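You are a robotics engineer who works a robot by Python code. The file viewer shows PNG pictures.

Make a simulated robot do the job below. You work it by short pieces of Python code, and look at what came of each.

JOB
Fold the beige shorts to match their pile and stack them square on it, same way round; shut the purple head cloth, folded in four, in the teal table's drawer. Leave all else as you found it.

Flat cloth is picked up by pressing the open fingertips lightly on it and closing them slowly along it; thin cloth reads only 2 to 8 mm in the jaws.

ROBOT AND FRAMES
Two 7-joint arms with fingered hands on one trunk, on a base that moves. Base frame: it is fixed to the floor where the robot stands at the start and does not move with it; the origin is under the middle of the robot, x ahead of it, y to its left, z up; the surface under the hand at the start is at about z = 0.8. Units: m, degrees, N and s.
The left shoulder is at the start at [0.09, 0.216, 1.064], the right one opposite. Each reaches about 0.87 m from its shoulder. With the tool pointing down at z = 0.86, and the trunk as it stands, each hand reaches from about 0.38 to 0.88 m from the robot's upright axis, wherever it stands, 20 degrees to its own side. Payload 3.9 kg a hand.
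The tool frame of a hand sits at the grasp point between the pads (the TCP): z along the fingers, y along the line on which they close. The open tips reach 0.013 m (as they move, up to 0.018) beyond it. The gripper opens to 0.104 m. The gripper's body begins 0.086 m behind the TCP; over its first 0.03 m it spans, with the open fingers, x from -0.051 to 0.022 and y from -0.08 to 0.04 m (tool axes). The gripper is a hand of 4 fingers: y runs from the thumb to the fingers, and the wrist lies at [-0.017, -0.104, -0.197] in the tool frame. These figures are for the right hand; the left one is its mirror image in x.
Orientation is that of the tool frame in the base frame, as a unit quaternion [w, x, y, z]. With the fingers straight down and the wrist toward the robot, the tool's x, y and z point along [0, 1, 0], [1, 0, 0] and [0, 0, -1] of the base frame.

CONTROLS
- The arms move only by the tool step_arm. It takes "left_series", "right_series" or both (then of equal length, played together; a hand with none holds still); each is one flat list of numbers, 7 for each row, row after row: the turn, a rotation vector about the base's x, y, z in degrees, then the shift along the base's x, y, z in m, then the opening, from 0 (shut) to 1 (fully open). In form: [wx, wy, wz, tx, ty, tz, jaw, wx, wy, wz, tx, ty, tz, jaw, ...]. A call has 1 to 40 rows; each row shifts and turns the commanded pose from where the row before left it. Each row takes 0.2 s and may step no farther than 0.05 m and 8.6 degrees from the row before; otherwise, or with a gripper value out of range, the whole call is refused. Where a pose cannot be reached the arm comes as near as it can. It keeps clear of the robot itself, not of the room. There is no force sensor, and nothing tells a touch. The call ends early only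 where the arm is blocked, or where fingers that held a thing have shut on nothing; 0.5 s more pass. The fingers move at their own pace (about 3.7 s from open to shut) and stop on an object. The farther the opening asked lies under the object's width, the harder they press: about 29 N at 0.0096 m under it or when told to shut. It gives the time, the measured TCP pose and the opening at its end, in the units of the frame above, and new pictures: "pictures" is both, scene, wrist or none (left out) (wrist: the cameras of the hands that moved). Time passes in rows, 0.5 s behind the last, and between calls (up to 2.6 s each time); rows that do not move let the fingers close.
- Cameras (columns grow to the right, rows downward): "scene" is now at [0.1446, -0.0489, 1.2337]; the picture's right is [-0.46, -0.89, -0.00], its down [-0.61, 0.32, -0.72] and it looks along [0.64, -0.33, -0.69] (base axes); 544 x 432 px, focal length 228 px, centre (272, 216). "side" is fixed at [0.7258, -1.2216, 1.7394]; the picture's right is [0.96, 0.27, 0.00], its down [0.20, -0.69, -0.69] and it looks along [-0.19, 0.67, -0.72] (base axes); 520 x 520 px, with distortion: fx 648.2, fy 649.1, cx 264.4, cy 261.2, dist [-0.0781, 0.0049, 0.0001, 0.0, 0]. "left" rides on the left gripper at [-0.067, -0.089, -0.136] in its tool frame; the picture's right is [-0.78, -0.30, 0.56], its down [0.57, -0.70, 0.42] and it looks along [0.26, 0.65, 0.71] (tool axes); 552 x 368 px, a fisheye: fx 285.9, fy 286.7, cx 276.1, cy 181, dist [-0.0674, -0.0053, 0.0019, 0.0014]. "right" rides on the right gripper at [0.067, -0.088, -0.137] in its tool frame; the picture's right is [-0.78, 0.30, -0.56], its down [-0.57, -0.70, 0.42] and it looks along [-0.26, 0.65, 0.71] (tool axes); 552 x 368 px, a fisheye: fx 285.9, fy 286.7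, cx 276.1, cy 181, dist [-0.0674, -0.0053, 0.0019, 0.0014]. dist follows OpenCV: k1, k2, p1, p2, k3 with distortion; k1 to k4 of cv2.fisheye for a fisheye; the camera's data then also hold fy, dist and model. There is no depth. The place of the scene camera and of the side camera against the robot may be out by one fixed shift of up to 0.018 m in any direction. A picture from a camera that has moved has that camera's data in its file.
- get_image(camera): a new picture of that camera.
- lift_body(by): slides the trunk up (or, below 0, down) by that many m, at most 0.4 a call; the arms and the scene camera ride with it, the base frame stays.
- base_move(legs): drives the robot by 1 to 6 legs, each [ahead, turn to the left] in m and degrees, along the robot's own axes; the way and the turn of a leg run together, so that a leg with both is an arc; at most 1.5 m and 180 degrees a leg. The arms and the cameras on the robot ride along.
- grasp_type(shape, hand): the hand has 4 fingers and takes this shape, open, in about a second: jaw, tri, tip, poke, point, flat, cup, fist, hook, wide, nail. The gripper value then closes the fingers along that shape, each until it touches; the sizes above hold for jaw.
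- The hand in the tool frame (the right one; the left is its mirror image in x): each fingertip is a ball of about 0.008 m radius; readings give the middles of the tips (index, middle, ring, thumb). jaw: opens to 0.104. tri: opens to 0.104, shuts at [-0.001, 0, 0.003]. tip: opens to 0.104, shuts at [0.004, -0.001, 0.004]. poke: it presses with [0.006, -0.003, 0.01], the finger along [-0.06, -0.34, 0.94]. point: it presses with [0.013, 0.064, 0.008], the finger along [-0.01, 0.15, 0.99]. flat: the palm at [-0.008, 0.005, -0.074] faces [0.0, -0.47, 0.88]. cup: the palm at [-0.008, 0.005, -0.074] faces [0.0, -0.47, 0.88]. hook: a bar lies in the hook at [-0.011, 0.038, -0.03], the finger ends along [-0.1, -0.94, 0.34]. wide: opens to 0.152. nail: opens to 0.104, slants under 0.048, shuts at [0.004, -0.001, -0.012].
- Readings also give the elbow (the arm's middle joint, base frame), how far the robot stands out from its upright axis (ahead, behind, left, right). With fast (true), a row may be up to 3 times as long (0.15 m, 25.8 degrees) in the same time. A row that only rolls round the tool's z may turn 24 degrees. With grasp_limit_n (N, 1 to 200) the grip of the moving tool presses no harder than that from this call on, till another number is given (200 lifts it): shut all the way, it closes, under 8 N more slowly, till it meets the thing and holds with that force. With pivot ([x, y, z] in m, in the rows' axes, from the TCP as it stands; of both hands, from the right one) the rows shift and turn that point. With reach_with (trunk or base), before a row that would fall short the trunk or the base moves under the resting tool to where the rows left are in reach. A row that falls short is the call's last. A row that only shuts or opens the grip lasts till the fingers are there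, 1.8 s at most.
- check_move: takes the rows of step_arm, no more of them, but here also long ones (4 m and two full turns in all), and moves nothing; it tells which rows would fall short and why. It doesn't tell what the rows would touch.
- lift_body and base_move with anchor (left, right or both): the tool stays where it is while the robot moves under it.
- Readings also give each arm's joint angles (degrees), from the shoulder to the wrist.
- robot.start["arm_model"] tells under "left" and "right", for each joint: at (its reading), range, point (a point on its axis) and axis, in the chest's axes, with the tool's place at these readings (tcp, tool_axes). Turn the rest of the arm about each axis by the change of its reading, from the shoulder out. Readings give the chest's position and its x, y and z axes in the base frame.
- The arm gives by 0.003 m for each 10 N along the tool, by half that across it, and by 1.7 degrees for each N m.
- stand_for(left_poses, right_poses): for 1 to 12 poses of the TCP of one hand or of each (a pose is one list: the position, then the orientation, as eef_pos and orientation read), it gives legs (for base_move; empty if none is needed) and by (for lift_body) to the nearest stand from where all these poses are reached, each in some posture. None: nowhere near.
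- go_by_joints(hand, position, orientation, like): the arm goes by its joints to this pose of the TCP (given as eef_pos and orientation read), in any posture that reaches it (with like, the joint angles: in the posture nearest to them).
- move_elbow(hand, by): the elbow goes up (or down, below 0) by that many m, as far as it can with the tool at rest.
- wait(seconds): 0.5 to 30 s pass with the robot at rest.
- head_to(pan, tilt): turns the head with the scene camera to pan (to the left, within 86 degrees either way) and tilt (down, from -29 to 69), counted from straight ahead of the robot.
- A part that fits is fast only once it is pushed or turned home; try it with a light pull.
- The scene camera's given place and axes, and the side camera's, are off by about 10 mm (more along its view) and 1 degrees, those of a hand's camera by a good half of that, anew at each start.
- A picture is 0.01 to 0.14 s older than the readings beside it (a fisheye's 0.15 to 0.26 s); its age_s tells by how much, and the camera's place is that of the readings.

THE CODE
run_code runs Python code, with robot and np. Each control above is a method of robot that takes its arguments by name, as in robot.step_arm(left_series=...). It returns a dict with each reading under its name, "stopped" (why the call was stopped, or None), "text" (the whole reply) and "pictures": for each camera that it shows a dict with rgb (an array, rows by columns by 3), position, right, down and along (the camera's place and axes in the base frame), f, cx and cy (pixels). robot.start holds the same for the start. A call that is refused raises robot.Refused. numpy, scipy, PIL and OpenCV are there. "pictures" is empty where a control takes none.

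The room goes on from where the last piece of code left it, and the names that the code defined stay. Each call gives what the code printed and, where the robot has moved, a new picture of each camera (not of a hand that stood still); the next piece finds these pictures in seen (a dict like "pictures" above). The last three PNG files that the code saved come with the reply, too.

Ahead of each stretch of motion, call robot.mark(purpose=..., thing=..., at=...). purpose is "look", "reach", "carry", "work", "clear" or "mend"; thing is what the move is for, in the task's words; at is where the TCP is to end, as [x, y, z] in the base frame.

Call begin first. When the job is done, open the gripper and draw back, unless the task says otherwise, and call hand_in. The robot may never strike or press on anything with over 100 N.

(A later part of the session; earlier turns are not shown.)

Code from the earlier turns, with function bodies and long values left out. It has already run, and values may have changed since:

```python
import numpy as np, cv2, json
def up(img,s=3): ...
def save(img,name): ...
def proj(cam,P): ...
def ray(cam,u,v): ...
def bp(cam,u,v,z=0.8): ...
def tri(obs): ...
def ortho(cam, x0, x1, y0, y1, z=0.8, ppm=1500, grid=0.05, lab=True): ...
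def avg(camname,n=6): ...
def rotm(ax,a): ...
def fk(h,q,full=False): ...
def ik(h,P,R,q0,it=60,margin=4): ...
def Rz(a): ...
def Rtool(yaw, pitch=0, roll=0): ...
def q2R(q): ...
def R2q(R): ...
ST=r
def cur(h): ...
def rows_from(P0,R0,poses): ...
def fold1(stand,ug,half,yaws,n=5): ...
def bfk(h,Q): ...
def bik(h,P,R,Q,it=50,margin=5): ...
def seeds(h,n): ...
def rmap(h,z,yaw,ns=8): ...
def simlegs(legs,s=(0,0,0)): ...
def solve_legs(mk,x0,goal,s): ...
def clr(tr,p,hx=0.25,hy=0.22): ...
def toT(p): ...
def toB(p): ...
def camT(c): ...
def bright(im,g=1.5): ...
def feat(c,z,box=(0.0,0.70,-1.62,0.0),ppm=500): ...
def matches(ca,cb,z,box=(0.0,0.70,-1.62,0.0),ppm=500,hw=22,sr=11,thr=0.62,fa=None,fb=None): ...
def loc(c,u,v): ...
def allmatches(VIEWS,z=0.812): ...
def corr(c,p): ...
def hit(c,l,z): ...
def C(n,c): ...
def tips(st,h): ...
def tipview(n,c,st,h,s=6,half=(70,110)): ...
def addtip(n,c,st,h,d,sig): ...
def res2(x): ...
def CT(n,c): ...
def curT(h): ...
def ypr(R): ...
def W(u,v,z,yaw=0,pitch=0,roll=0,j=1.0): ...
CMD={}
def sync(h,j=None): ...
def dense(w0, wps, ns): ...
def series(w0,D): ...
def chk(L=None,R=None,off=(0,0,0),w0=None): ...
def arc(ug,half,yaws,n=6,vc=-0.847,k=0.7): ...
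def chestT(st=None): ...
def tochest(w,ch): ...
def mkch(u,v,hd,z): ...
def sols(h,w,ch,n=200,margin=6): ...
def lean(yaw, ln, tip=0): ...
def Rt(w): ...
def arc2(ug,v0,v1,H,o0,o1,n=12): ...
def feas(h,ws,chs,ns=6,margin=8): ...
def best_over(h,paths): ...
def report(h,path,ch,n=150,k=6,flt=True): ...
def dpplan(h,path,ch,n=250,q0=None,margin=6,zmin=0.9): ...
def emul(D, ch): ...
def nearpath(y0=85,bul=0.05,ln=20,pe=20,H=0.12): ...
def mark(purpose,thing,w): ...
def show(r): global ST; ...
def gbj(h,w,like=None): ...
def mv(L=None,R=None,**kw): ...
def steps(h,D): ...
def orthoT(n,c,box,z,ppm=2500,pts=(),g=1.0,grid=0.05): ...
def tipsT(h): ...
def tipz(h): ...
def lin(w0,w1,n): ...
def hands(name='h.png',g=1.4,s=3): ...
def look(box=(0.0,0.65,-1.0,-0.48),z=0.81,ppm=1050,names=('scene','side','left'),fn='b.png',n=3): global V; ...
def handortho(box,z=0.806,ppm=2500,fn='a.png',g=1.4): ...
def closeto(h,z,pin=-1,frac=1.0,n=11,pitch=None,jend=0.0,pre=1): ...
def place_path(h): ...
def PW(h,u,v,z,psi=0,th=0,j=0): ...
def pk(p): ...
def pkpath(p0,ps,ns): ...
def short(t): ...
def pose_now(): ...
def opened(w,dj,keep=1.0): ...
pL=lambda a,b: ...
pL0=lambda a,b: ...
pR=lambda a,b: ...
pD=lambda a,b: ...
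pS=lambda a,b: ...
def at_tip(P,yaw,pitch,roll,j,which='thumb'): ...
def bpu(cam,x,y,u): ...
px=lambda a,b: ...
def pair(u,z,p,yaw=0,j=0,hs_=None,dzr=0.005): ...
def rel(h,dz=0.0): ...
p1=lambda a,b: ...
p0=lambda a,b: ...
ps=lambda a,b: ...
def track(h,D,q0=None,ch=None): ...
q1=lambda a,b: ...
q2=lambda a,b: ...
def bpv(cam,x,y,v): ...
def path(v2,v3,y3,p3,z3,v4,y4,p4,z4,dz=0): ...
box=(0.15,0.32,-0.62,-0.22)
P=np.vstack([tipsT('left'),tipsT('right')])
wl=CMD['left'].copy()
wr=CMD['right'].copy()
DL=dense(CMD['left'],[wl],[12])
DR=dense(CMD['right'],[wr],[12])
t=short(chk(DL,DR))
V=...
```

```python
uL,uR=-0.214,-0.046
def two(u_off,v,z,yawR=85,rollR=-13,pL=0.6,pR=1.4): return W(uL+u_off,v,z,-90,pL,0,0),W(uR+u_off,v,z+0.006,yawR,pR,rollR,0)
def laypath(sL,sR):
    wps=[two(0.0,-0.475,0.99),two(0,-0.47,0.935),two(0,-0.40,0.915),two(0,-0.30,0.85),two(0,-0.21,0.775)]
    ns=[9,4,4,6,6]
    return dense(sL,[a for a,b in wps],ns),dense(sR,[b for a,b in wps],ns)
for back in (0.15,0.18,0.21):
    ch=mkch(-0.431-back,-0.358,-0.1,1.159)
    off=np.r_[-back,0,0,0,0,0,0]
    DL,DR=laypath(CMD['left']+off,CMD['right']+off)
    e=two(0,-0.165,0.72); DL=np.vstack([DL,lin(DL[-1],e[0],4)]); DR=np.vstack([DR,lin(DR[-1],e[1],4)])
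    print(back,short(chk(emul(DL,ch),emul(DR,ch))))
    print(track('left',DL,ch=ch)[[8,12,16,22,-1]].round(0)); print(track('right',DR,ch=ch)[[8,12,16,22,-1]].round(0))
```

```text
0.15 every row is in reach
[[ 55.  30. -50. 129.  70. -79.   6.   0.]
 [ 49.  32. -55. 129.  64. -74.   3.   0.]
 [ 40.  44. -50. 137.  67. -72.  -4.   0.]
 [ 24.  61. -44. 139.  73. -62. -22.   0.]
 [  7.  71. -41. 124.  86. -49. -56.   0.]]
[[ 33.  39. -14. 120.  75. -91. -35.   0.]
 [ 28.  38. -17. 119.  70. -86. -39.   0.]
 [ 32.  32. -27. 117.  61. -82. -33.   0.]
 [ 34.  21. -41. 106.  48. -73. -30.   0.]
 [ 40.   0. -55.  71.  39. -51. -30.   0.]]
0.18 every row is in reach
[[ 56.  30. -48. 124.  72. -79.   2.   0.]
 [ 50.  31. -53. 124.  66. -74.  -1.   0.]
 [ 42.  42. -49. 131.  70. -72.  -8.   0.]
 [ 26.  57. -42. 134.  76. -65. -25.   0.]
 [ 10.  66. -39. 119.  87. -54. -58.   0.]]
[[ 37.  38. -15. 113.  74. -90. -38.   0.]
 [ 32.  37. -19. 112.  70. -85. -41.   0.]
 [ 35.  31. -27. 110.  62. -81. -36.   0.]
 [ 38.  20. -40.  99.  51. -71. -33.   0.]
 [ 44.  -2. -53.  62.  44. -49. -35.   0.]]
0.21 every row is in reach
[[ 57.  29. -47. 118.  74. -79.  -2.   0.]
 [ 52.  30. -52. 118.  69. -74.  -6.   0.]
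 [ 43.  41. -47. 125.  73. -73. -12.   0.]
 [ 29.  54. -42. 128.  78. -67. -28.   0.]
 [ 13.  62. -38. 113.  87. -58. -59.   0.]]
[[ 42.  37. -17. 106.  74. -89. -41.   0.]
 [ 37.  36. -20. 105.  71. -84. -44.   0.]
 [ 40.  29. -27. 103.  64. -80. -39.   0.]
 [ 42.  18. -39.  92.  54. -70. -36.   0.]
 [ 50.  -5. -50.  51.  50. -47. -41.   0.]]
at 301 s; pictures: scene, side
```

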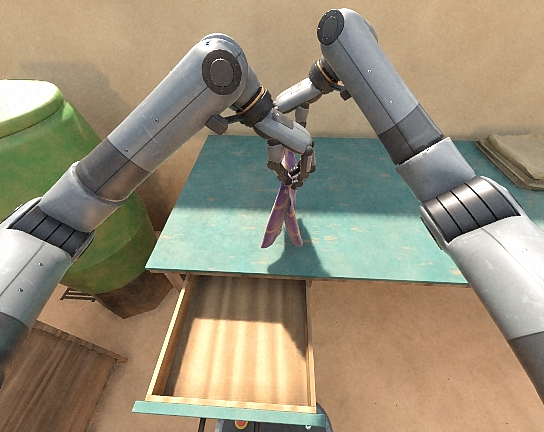

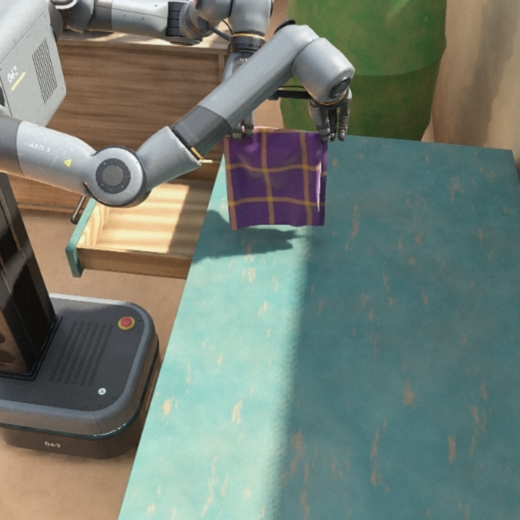

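```python
print([ (k,ST[k]) for k in ST if 'stand' in k or 'out' in k or 'behind' in k])
box=(-1.5,0.2,-1.4,0.6)
save(np.hstack([orthoT(k,V[k],box,0.0,ppm=300,grid=0.25) for k in ('left','scene','side')]),'a.png')
import re
print([l for l in ST['text'].split('\n') if 'behind' in l])
```

```text
[("left joints allow a turn about the tool's z of", [80.0, -130.0]), ("right joints allow a turn about the tool's z of", [70.0, -20.0]), ('stands out', [0.72, 0.24, 0.42, 0.33])]
[]
at 301 s; pictures: a.png
```

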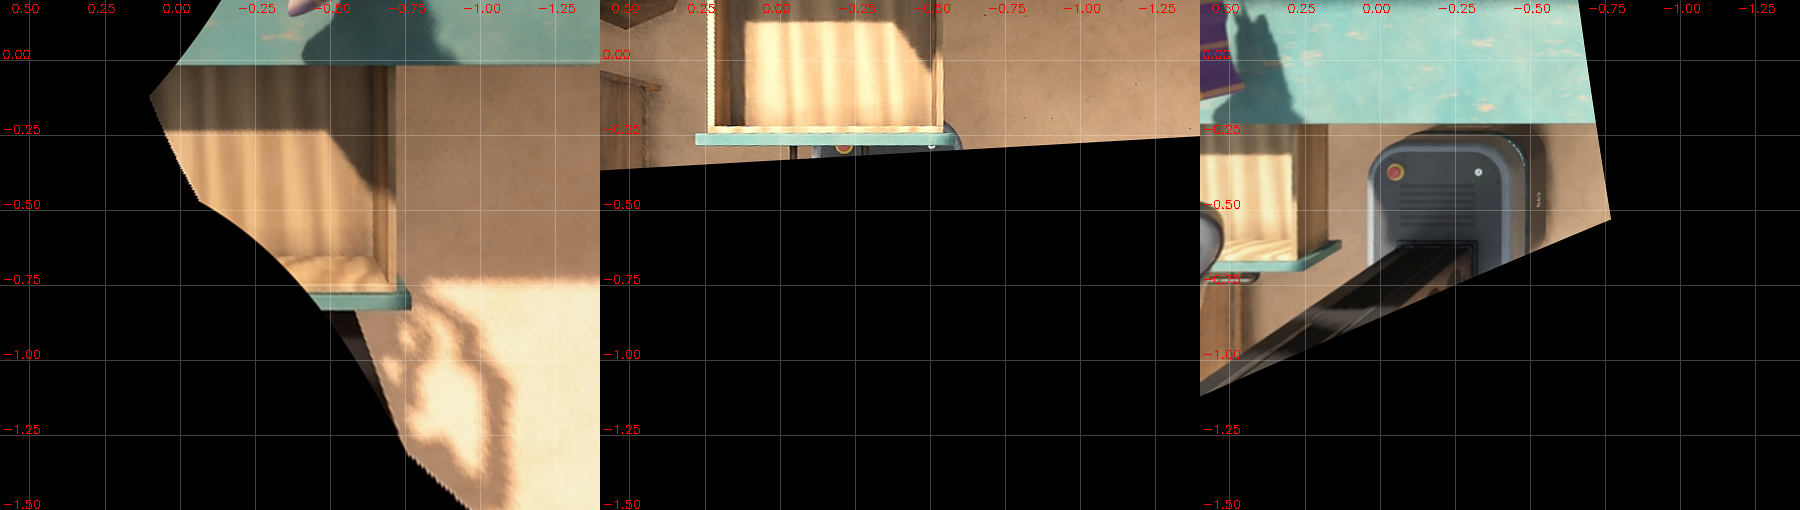

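```python
mark('carry','purple head cloth, into the drawer',W(uR,-0.165,0.725))
r=show(robot.base_move(legs=[[-0.18,0]])); sync('left'); sync('right')
wps=[two(0.0,-0.465,1.0),two(0,-0.475,0.945)]
DL=dense(CMD['left'],[a for a,b in wps],[9,4]); DR=dense(CMD['right'],[b for a,b in wps],[9,4])
print(DL[:,:3].round(3).tolist()); print((DR[:,:3]-DL[:,:3]).round(3)[[0,4,8,12]])
t=short(chk(DL,DR)); print(t)
if 'every row' in t:
    r=mv(DL,DR,pictures='both')
    V={k:avg(k,3) for k in ('right','side','scene','left')}
    save(np.hstack([up(V['scene']['rgb'][170:370,180:380],4),up(V['side']['rgb'][130:330,40:240],4)]),'a.png')
```

```text
t 303.2 stopped None chestT [-0.606 -0.358  1.159] hd 0.0
left [-0.0967, -0.3646, 1.0406] [-89.7   0.7  -0.3] open 0.0049 q [57.3, 38.7, -32.2, 110.0, 89.4, -86.7, -18.3] el [-0.277 -0.014  1.074]
right [0.0723, -0.3642, 1.0439] [86.9  1.6 -5.6] open 0.0 q [70.6, 21.5, -25.3, 66.1, 75.9, -89.0, -44.4] el [-0.239 -0.607  1.108]
[[-0.118, -0.381, 1.04], [-0.138, -0.397, 1.038], [-0.157, -0.411, 1.035], [-0.173, -0.424, 1.031], [-0.187, -0.435, 1.026], [-0.198, -0.445, 1.02], [-0.207, -0.454, 1.014], [-0.212, -0.46, 1.007], [-0.214, -0.465, 1.0], [-0.214, -0.469, 0.99], [-0.214, -0.472, 0.977], [-0.214, -0.474, 0.962], [-0.214, -0.475, 0.945]]
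[[0.169 0.    0.003]
 [0.168 0.    0.004]
 [0.168 0.    0.006]
 [0.168 0.    0.006]]
every row is in reach
t 307.2 stopped None chestT [-0.609 -0.359  1.16 ] hd 0.0
left [-0.2162, -0.475, 0.9469] [-89.9   0.7  -0. ] open 0.0049 q [51.5, 30.2, -52.9, 124.3, 66.9, -74.9, 0.4] el [-0.288 -0.048  1.022]
right [-0.0487, -0.4748, 0.9524] [ 85.2   1.5 -13.4] open 0.0 q [32.0, 38.1, -17.2, 114.0, 71.3, -85.9, -40.8] el [-0.36  -0.735  0.984]
at 309 s; pictures: scene, right, left, side, a.png
```

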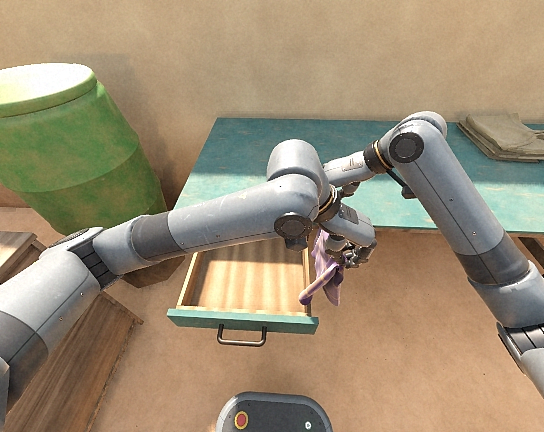

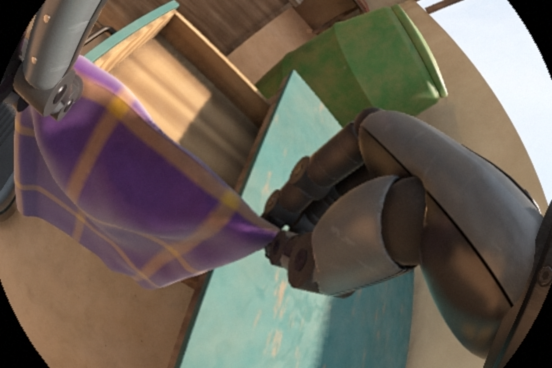

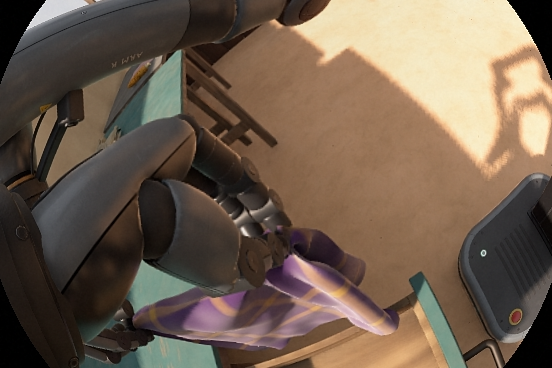

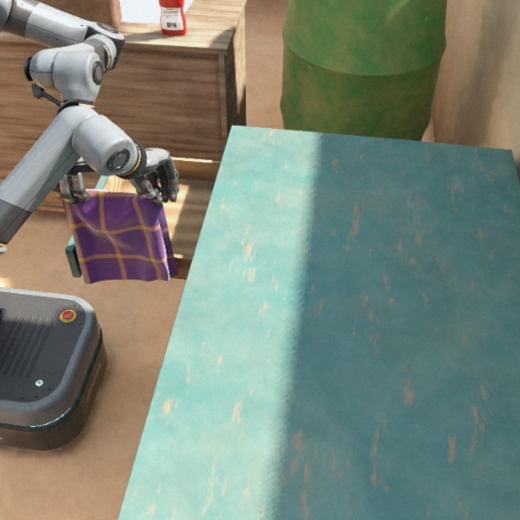

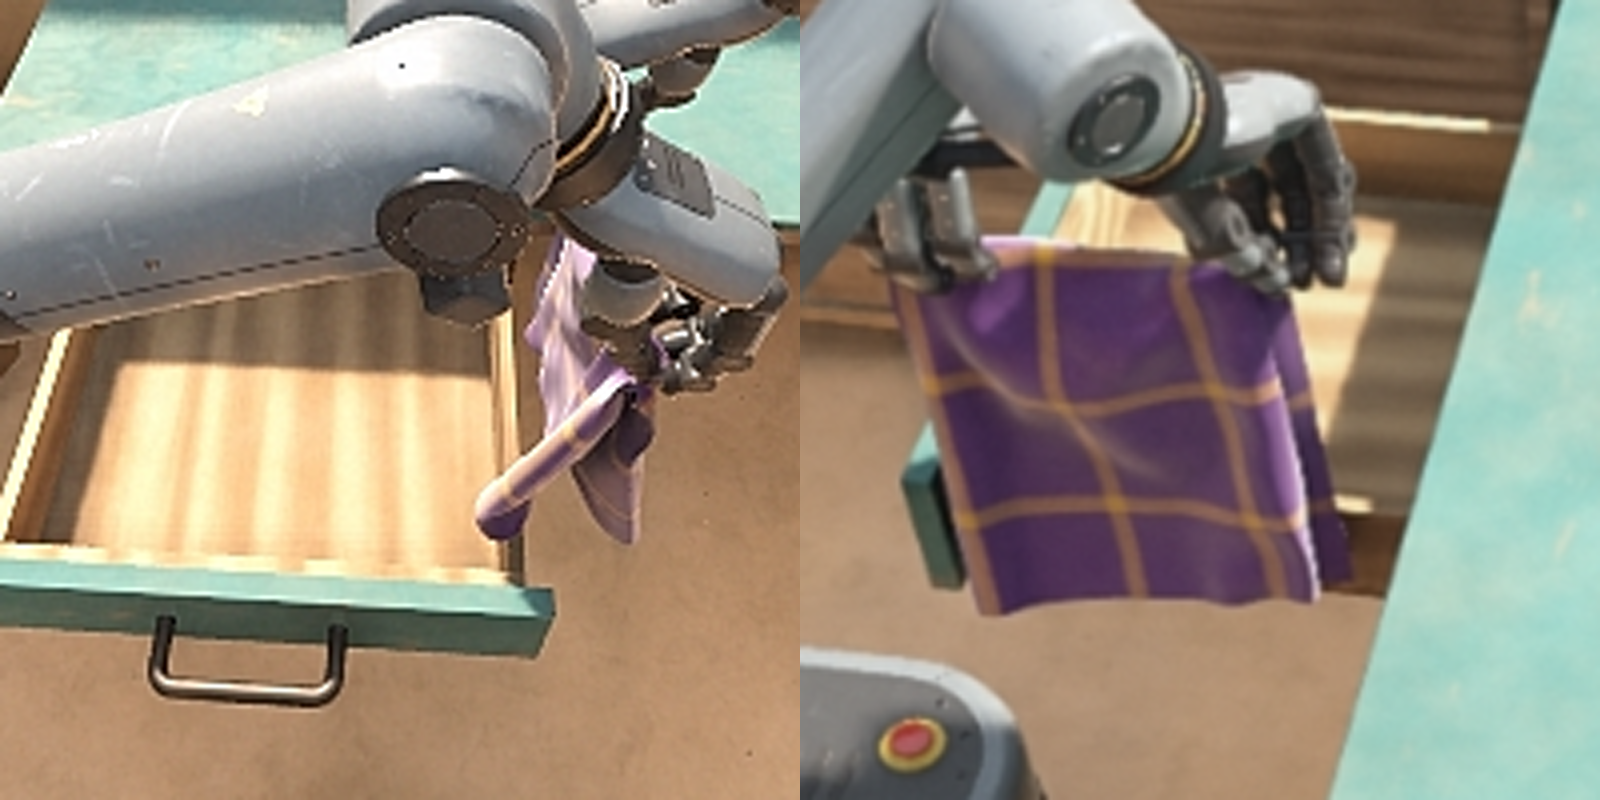

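```python
wps=[two(0.0,-0.515,0.945),two(0,-0.51,0.928),two(0,-0.41,0.918),two(0,-0.33,0.875)]
ns=[4,2,7,6]
DL=dense(CMD['left'],[a for a,b in wps],ns); DR=dense(CMD['right'],[b for a,b in wps],ns)
t=short(chk(DL,DR)); print(t)
if 'every row' in t:
    r=mv(DL,DR,pictures='both')
    V={k:avg(k,3) for k in ('right','side','scene','left')}
    save(np.hstack([up(V['scene']['rgb'][170:370,180:380],4),up(V['side']['rgb'][130:330,40:240],4)]),'a.png')
```

```text
every row is in reach
t 316.1 stopped None chestT [-0.61  -0.358  1.159] hd 0.0
left [-0.2168, -0.3289, 0.8776] [-89.9   0.7  -0. ] open 0.0047 q [31.1, 54.4, -44.1, 135.2, 74.6, -67.2, -18.5] el [-0.386  0.073  1.02 ]
right [-0.049, -0.3295, 0.8831] [ 85.2   1.4 -13.2] open 0.0 q [37.1, 23.7, -36.4, 105.0, 53.9, -75.2, -32.8] el [-0.334 -0.659  0.961]
at 316 s; pictures: scene, right, left, side, a.png
```

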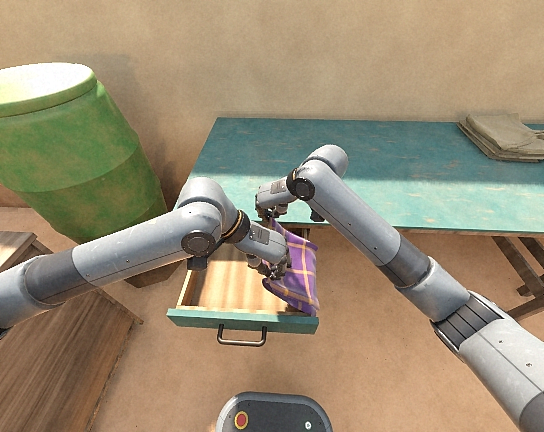

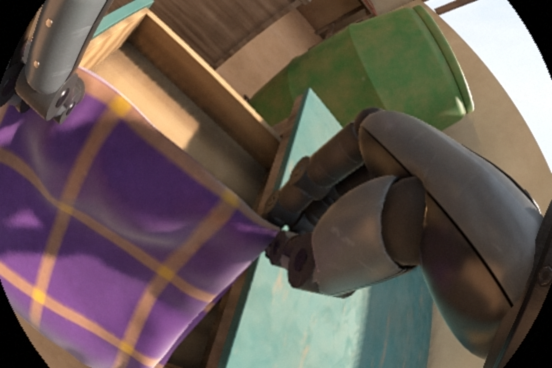

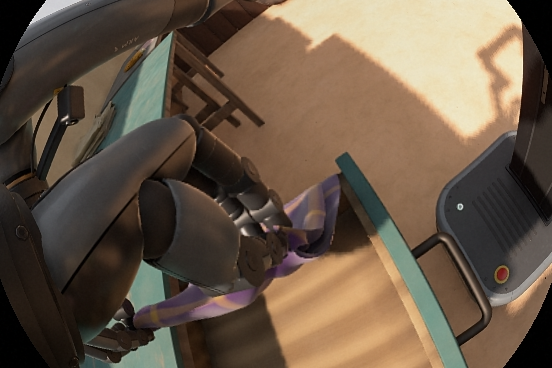

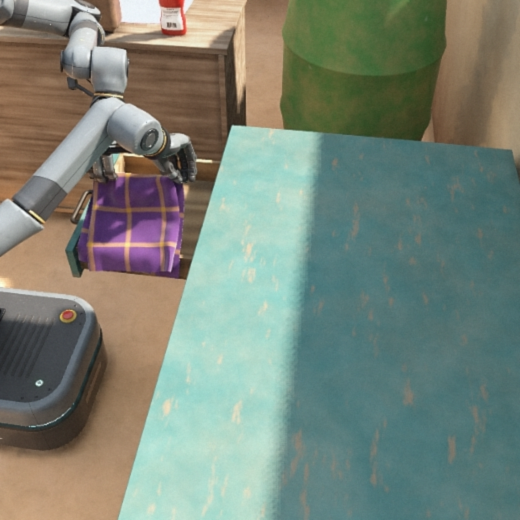

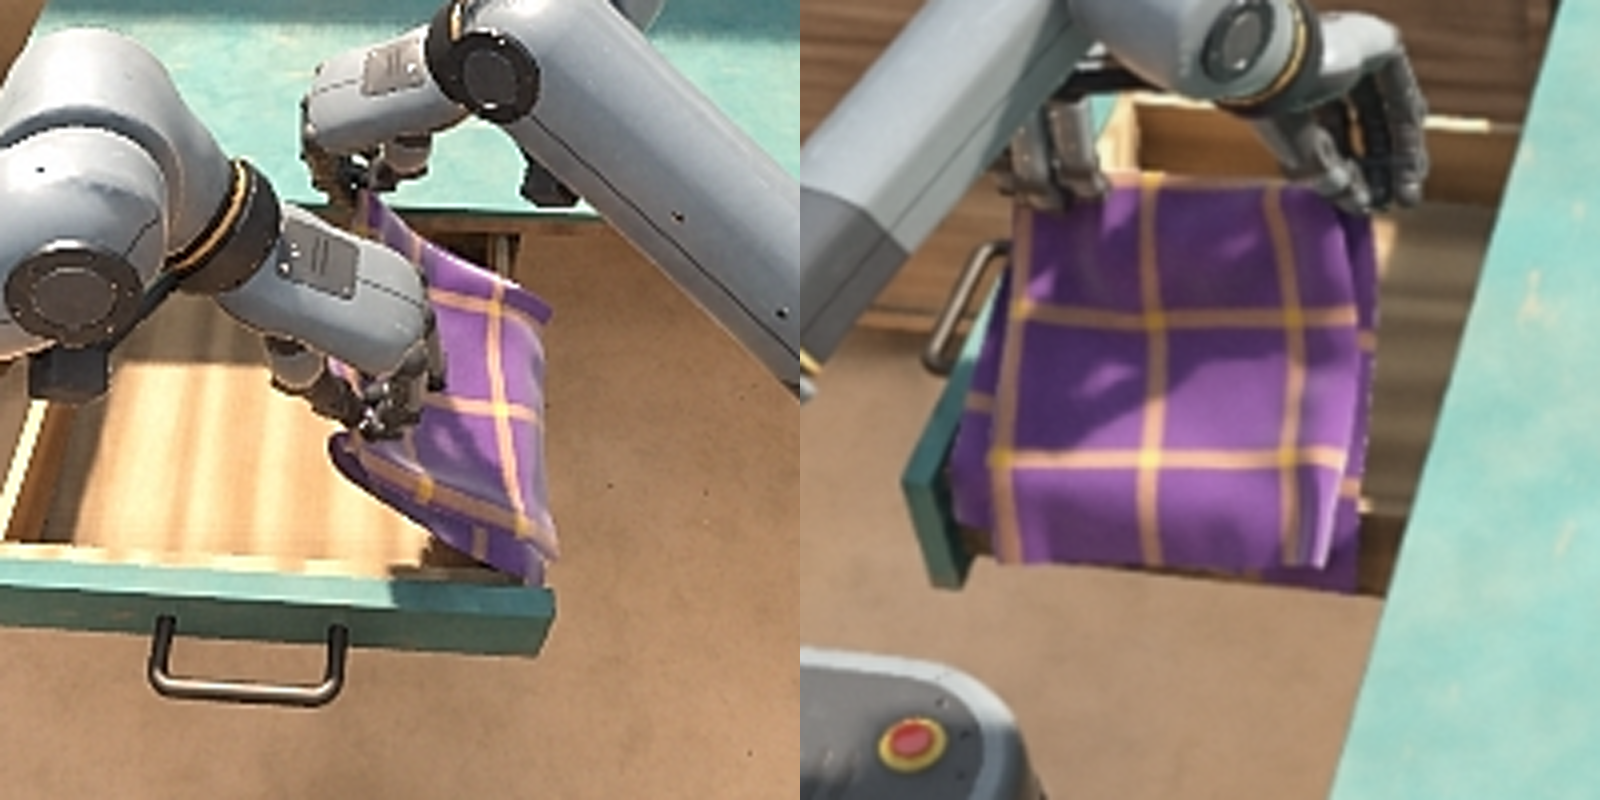

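```python
wps=[two(0.007,-0.255,0.825),two(0.007,-0.20,0.785),two(0.007,-0.182,0.755)]
ns=[6,5,3]
DL=dense(CMD['left'],[a for a,b in wps],ns); DR=dense(CMD['right'],[b for a,b in wps],ns)
t=short(chk(DL,DR)); print(t)
if 'every row' in t:
    r=mv(DL,DR,pictures='both')
    V={k:avg(k,3) for k in ('right','side','scene','left')}
    save(np.hstack([up(V['scene']['rgb'][170:370,160:360],4),up(V['side']['rgb'][110:310,40:240],4)]),'a.png')
    box=(-0.30,0.04,-0.47,-0.07); P=np.vstack([tipsT('left'),tipsT('right')])
    save(np.hstack([orthoT(k,V[k],box,0.705,ppm=1500,pts=P,g=1.1) for k in ('scene','side','right')]),'b.png')
```

```text
every row is in reach
t 319.7 stopped None chestT [-0.609 -0.358  1.16 ] hd 0.0
left [-0.2103, -0.1818, 0.7574] [-90.    0.7   0.2] open 0.0046 q [11.6, 67.8, -37.6, 123.9, 86.7, -55.7, -52.0] el [-0.472  0.123  1.043]
right [-0.0419, -0.1817, 0.7631] [ 85.3   1.5 -13.3] open 0.0 q [49.1, 7.6, -59.5, 72.9, 49.9, -49.8, -27.1] el [-0.302 -0.561  0.98 ]
at 320 s; pictures: scene, right, left, side, a.png, b.png
```

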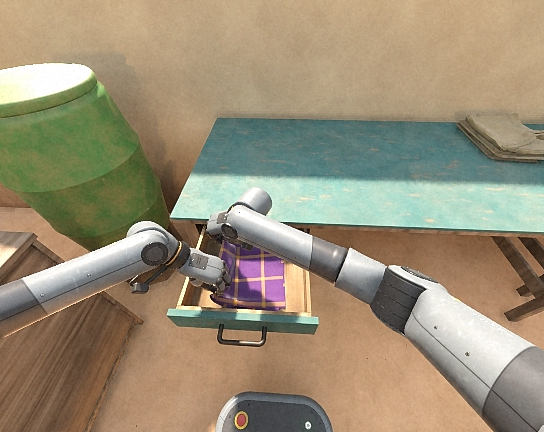

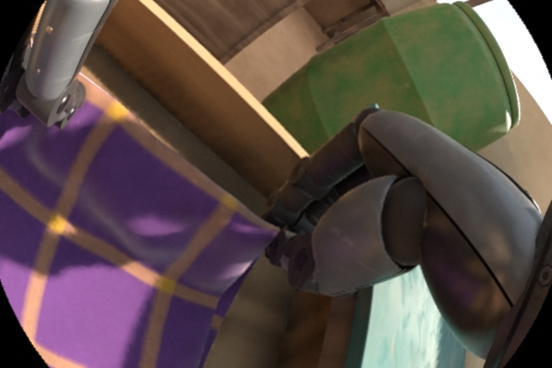

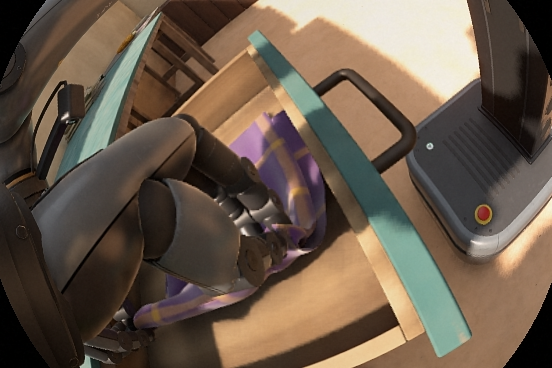

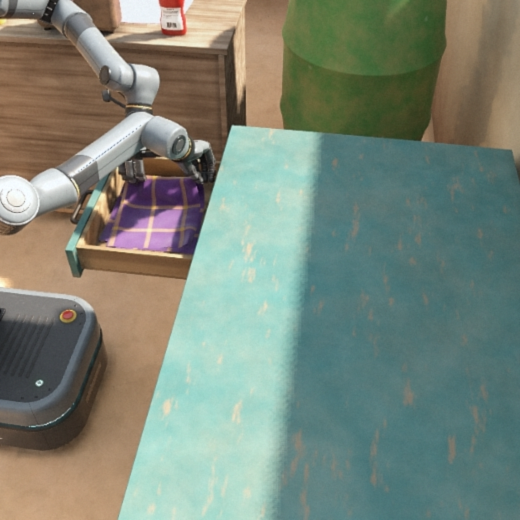

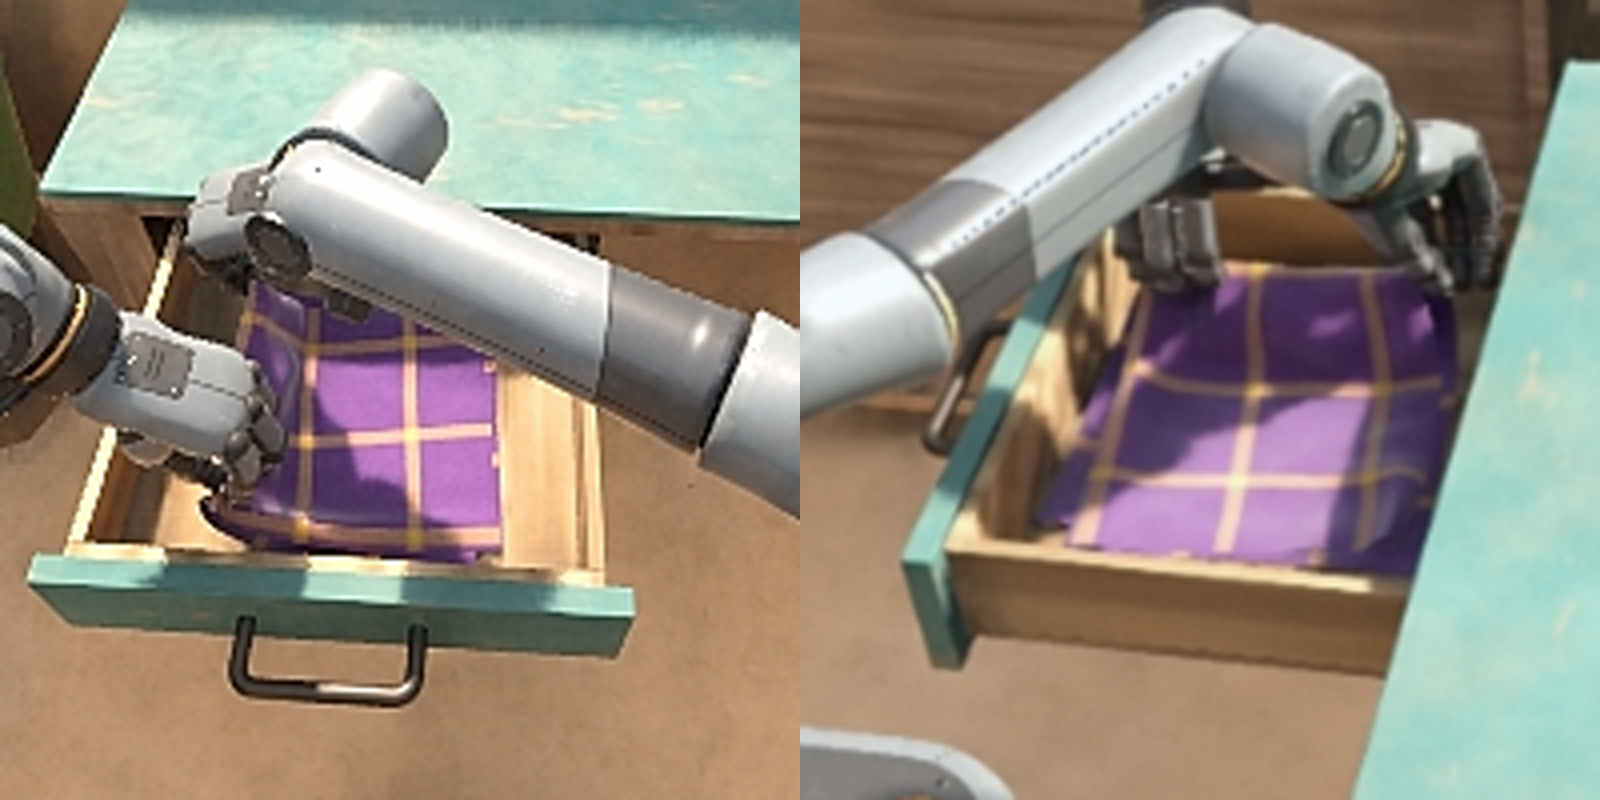

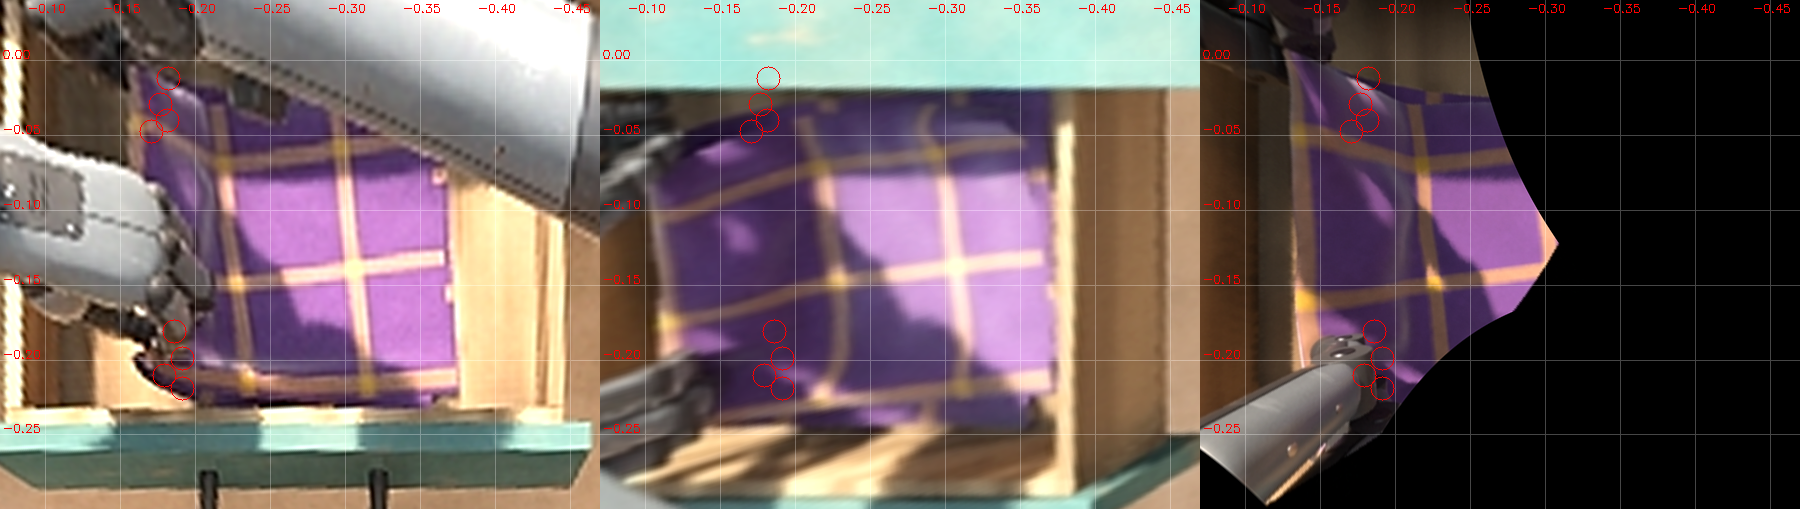

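```python
eL,eR=two(0.007,-0.167,0.726)
DL=dense(CMD['left'],[eL],[5]); DR=dense(CMD['right'],[eR],[5])
def rel2(e,up_u,extra):
    o=e.copy(); o[6]=0.27
    a=o.copy(); a[2]+=0.045; a[6]=0.3; a[0]+=up_u*0.3
    b=a.copy(); b[2]+=0.06; b[0]+=up_u; b[:3]+=extra
    return np.vstack([lin(e,o,5),dense(o,[a,b],[4,4])])
DL2=rel2(eL,0.0,np.array([-0.005,0.005,0])); DR2=rel2(eR,-0.008,np.array([0,-0.02,0]))
t=short(chk(np.vstack([DL,DL2]),np.vstack([DR,DR2]))); print(t)
if 'every row' in t:
    r=mv(DL,DR,pictures='none')
    lagL=curT('left')[0]-eL[:3]; lagR=curT('right')[0]-eR[:3]; print(lagL,lagR)
    if not r['stopped']:
        mark('clear','purple head cloth',DR2[-1])
        r=mv(DL2,DR2,pictures='both')
    V={k:avg(k,3) for k in ('right','side','scene','left')}
    save(np.hstack([up(V['scene']['rgb'][170:370,160:360],4),up(V['side']['rgb'][110:310,40:240],4)]),'a.png')
    box=(-0.30,0.04,-0.47,-0.07); P=np.vstack([tipsT('left'),tipsT('right')])
    save(np.hstack([orthoT(k,V[k],box,0.705,ppm=1500,pts=P,g=1.1) for k in ('scene','side','right')]),'b.png')
```

```text
every row is in reach
t 321.3 stopped None chestT [-0.61  -0.358  1.16 ] hd 0.0
left [-0.2101, -0.1671, 0.7286] [-90.    0.7   0.2] open 0.0046 q [10.4, 66.5, -38.8, 119.5, 87.1, -54.5, -57.0] el [-0.477  0.121  1.035]
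right [-0.0418, -0.1674, 0.7342] [ 85.3   1.5 -13.4] open 0.0 q [49.5, 3.3, -61.0, 65.1, 50.1, -45.6, -29.2] el [-0.306 -0.538  0.979]
[-0.003 -0.     0.003] [-0.003 -0.     0.002]
t 325.9 stopped None chestT [-0.61  -0.358  1.159] hd 0.0
left [-0.2145, -0.1615, 0.8337] [-89.9   0.7   0.3] open 0.0293 q [9.7, 78.1, -25.9, 131.3, 98.5, -58.6, -50.6] el [-0.484  0.143  1.094]
right [-0.0523, -0.1873, 0.8389] [ 85.3   1.6 -13.4] open 0.0295 q [52.3, 13.2, -57.4, 85.8, 50.9, -58.1, -20.0] el [-0.286 -0.584  0.998]
at 326 s; pictures: scene, right, left, side, a.png, b.png
```

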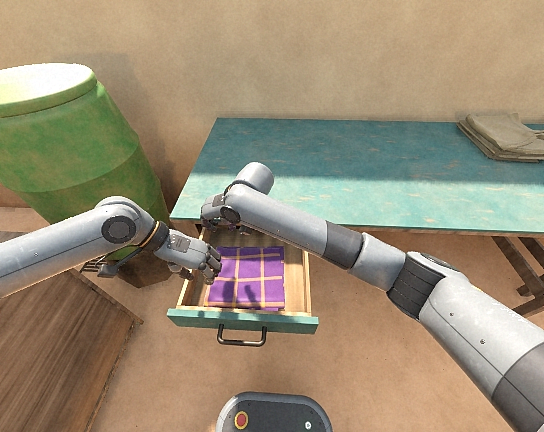

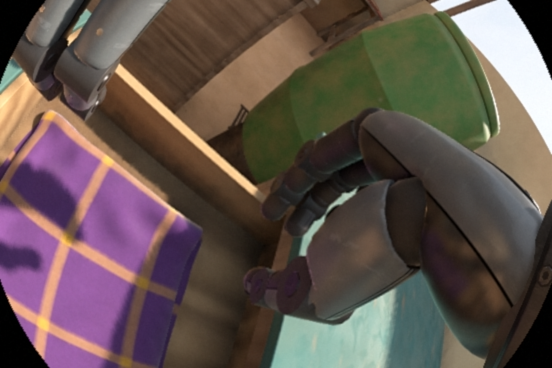

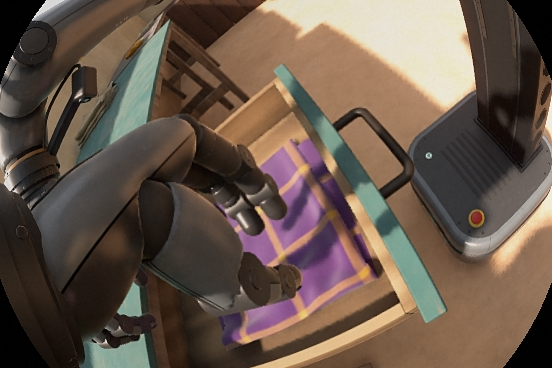

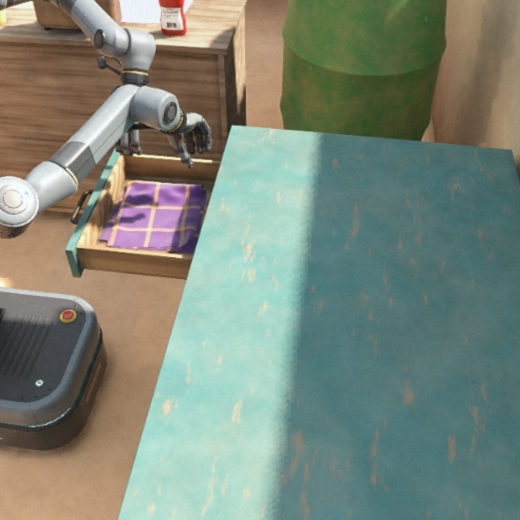

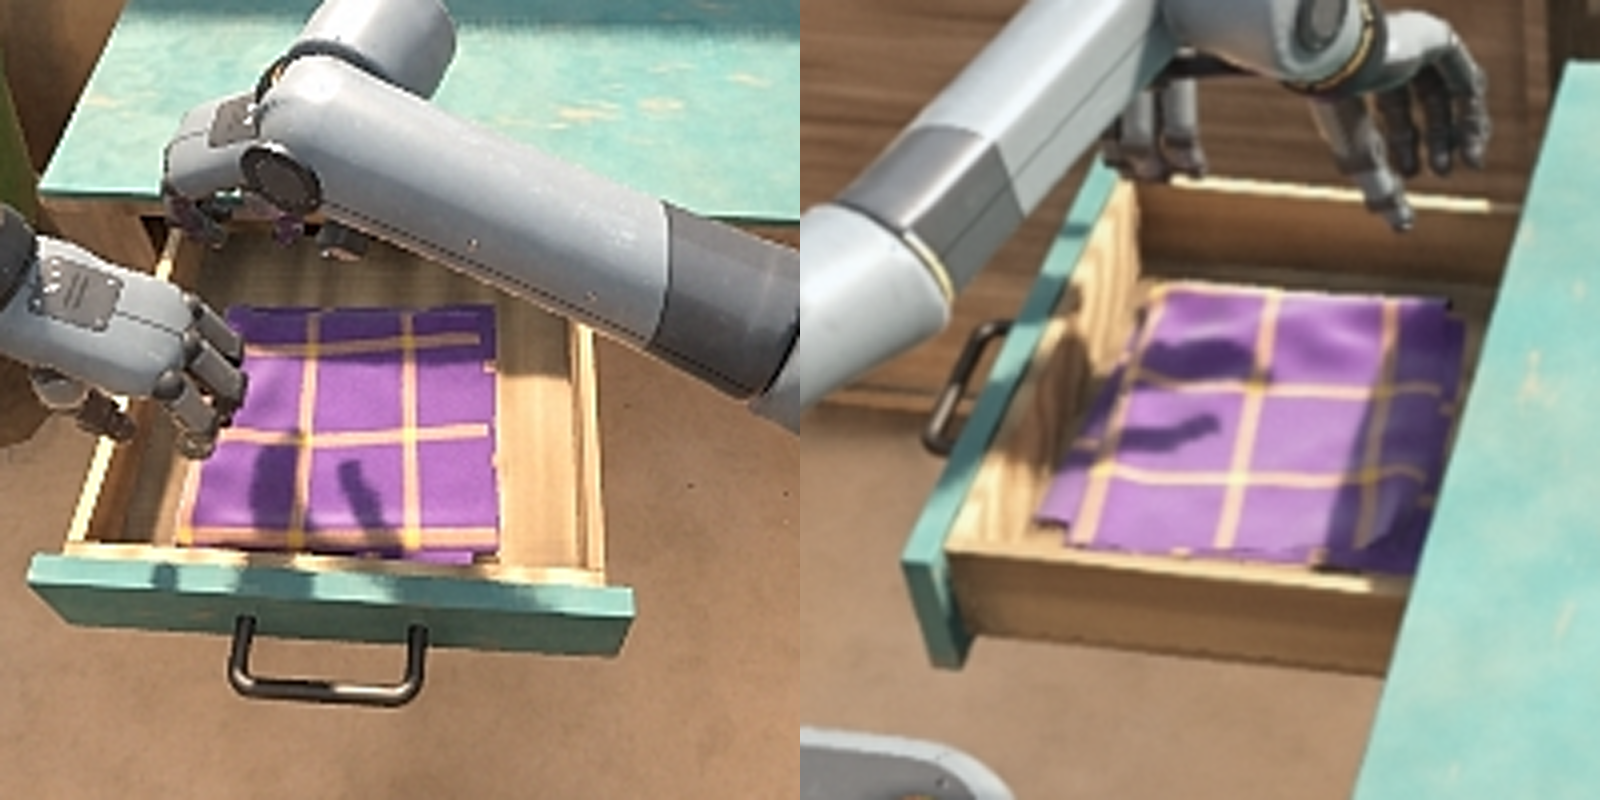

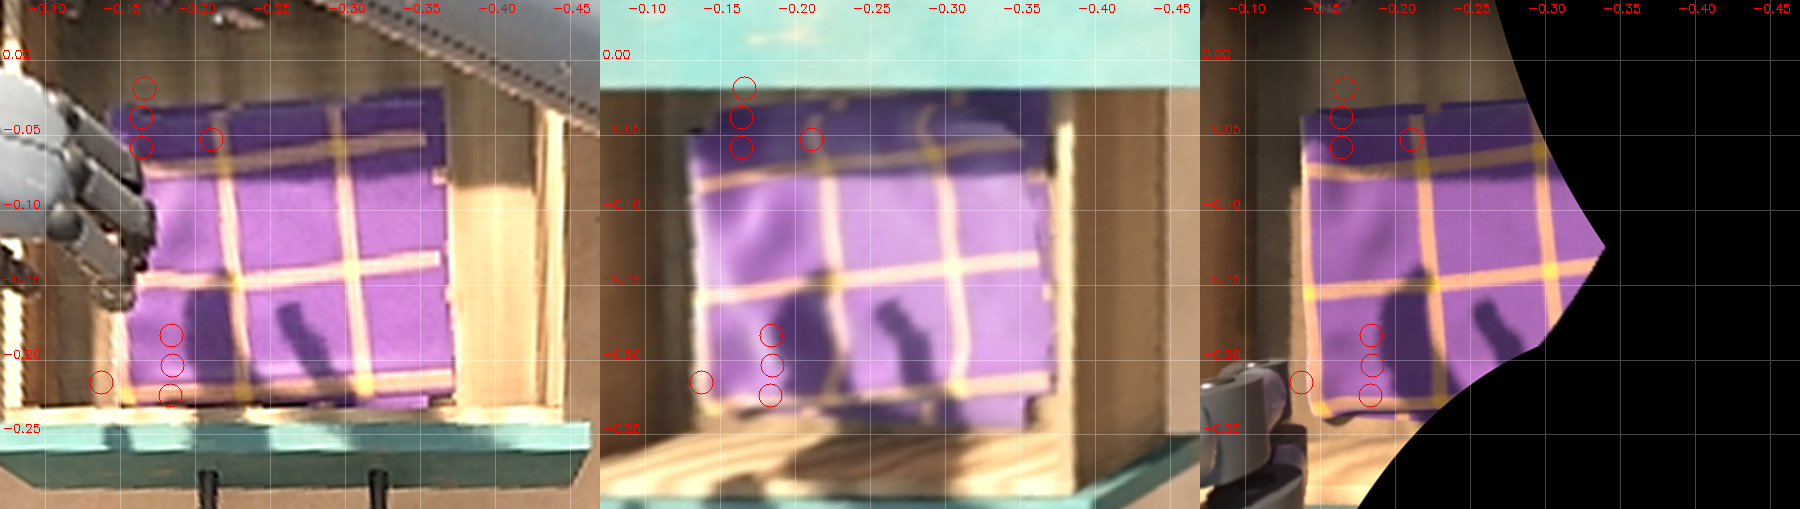

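```python
V={k:avg(k,8) for k in ('right','side','scene','left')}
save(np.hstack([up(bright(V['left']['rgb'][120:368,200:400],1.3),4),up(bright(V['right']['rgb'][100:348,0:220],1.3),4)]),'a.png')
save(np.hstack([up(bright(V['scene']['rgb'][235:320,195:300],1.1),9),up(bright(V['side']['rgb'][172:257,95:200+15],1.2),9)]),'b.png')
sc=CT('scene',V['scene']); sd=CT('side',V['side']); rc=CT('right',V['right']); lc=CT('left',V['left'])
print(tri([(rc,107,162),(lc,303,315)]), tri([(rc,67,237),(sd,153.7,206.5)]), tri([(rc,43,323),(sd,149.5,230),(sc,262,278.5)]))
```

```text
(array([-0.156, -0.148,  0.709]), [0.0021, 0.0021]) (array([-0.149, -0.223,  0.702]), [0.0008, 0.0008]) (array([-0.139, -0.304,  0.701]), [0.0014, 0.001, 0.0007])
at 326 s; pictures: a.png
```

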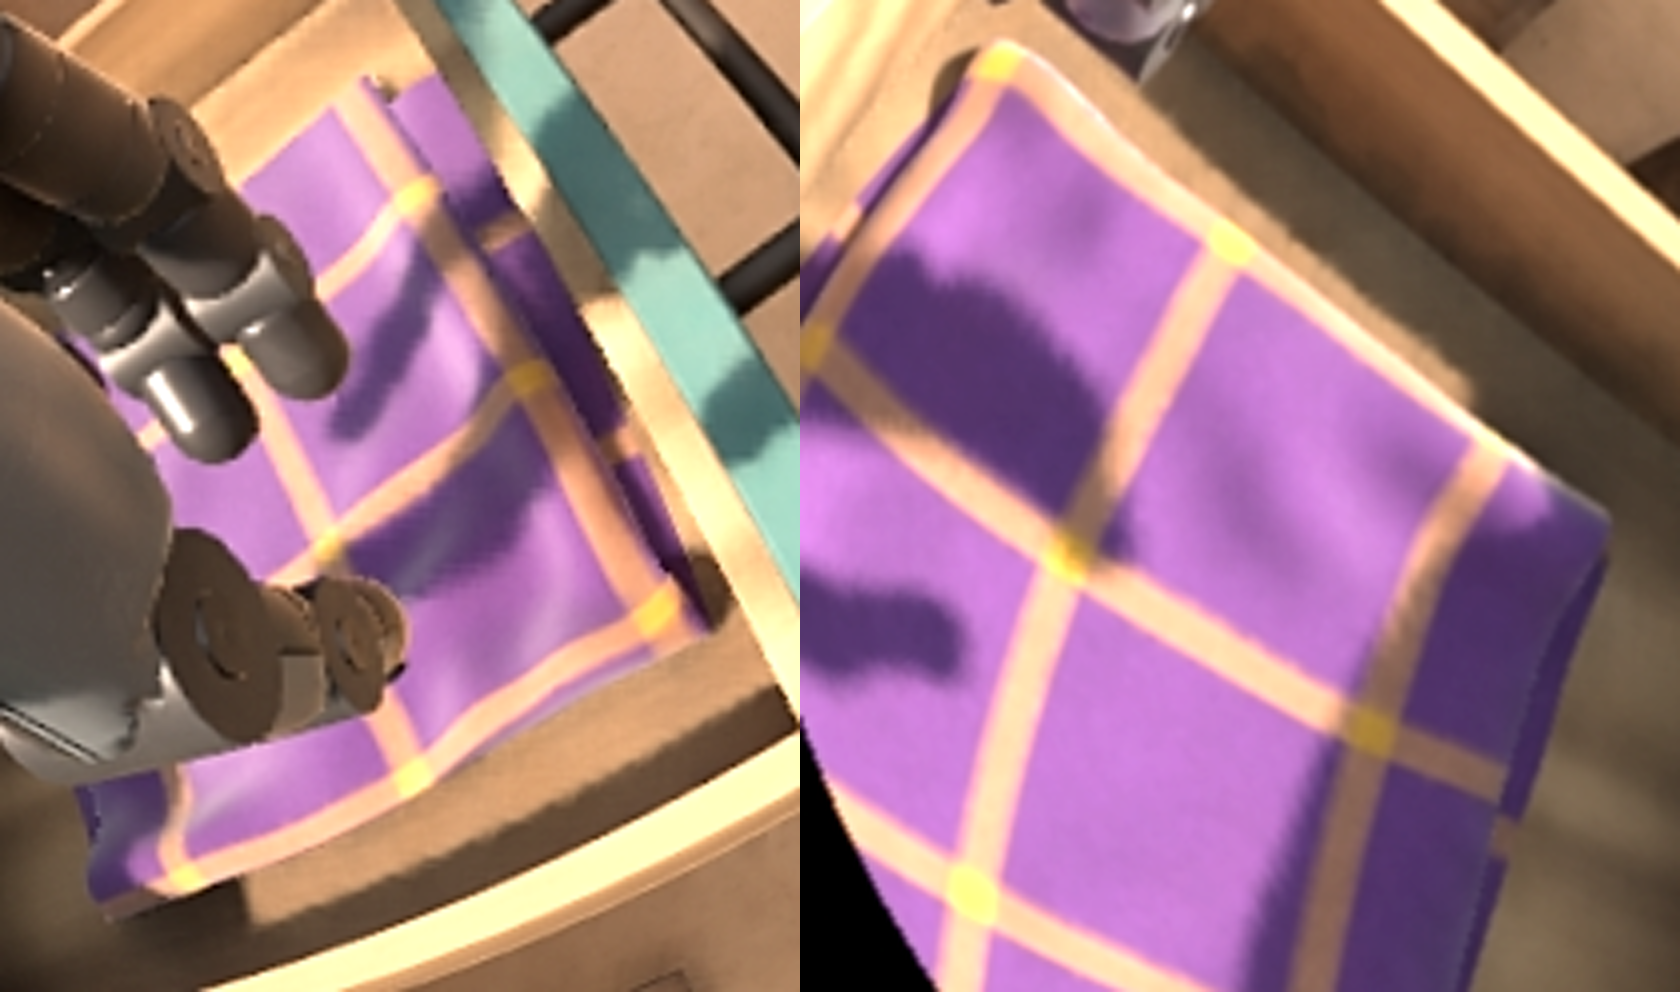

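```python
s_=CT('scene',V['scene'])
print('bar now',bp(s_,160+300/4,170+692/4,0.724), bp(s_,160+237/4,170+668/4,0.724),bp(s_,160+415/4,170+680/4,0.724))
wg=W(-0.3235,-0.278,0.708,0,27,0,0.27)
for (y1,p1,z1,v1),(y2,p2,z2,v2),(y3,p3) in [((-50,10,0.81,-0.19),(-15,24,0.795,-0.23),(-3,27)),((-45,4,0.80,-0.18),(-8,20,0.792,-0.21),(0,26)),((-40,8,0.795,-0.17),(-5,24,0.792,-0.21),(0,27))]:
    wps=[W(-0.225,v1,z1,y1,p1,0,0.28),W(-0.30,v2,z2,y2,p2,0,0.27),W(-0.342,-0.272,0.765,y3,p3,0,0.27),wg]
    DL=dense(CMD['left'],wps,[8,7,4,5]); e=wg.copy(); e[0]=-0.03
    D=np.vstack([DL,lin(wg,e,10)]); print(steps('left',D),short(chk(D))); print(track('left',D)[[3,7,11,14,18,23,28,33]].round(0))
```

```text
bar now [-0.321 -0.256  0.724] [-0.31  -0.215  0.724] [-0.311 -0.325  0.724]
(np.float64(5.9), np.float64(0.029)) every row is in reach
[[  -0.   81.  -26.  137.   83.  -41.  -29.    0.]
 [ -23.   -4.   -3.  140.   34.  -88.  -47.    0.]
 [ -44.  -19.  -15.  140.   21.  -64.  -51.   38.]
 [ -52.   35.  -35.  137.  -52.  -23.   56.    0.]
 [ -60.   23.  -39.  125. -101.  -25.   97.    0.]
 [ -52.   19.  -39.  113. -104.  -28.  104.    0.]
 [ -36.   -5.  -29.  103.  -74.  -19.   63.    0.]
 [  -6.   -7.  -22.   85.  -54.  -26.   52.    0.]]
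(np.float64(6.6), np.float64(0.029)) every row is in reach
[[  0.  80. -28. 137.  76. -42. -22.   0.]
 [-23.  15. -10. 140.  33. -79. -29.   0.]
 [-45. -19. -23. 140.   1. -61. -37.  30.]
 [-40.  53. -43. 139. -54. -43.  78.   0.]
 [-43.  38. -54. 126. -84. -49.  93.   0.]
 [-36.  34. -53. 113. -86. -48. 101.   0.]
 [-19.  22. -45. 105. -65. -42.  82.   0.]
 [  3.  15. -39.  86. -49. -39.  75.   0.]]
(np.float64(6.8), np.float64(0.029)) every row is in reach
[[  -3.   81.  -27.  137.   74.  -38.  -19.    0.]
 [ -18.   76.  -29.  140.   25.  -30.   26.    0.]
 [ -38.   54.  -32.  140.  -29.  -34.   58.    0.]
 [ -54.   31.  -34.  135.  -64.  -27.   69.    0.]
 [ -59.   23.  -41.  124. -100.  -30.   96.    0.]
 [ -50.   20.  -40.  113. -101.  -30.  103.    0.]
 [ -34.   -0.  -31.  103.  -73.  -23.   67.    0.]
 [  -6.   -4.  -24.   85.  -54.  -28.   55.    0.]]
at 326 s; pictures: scene, side
```

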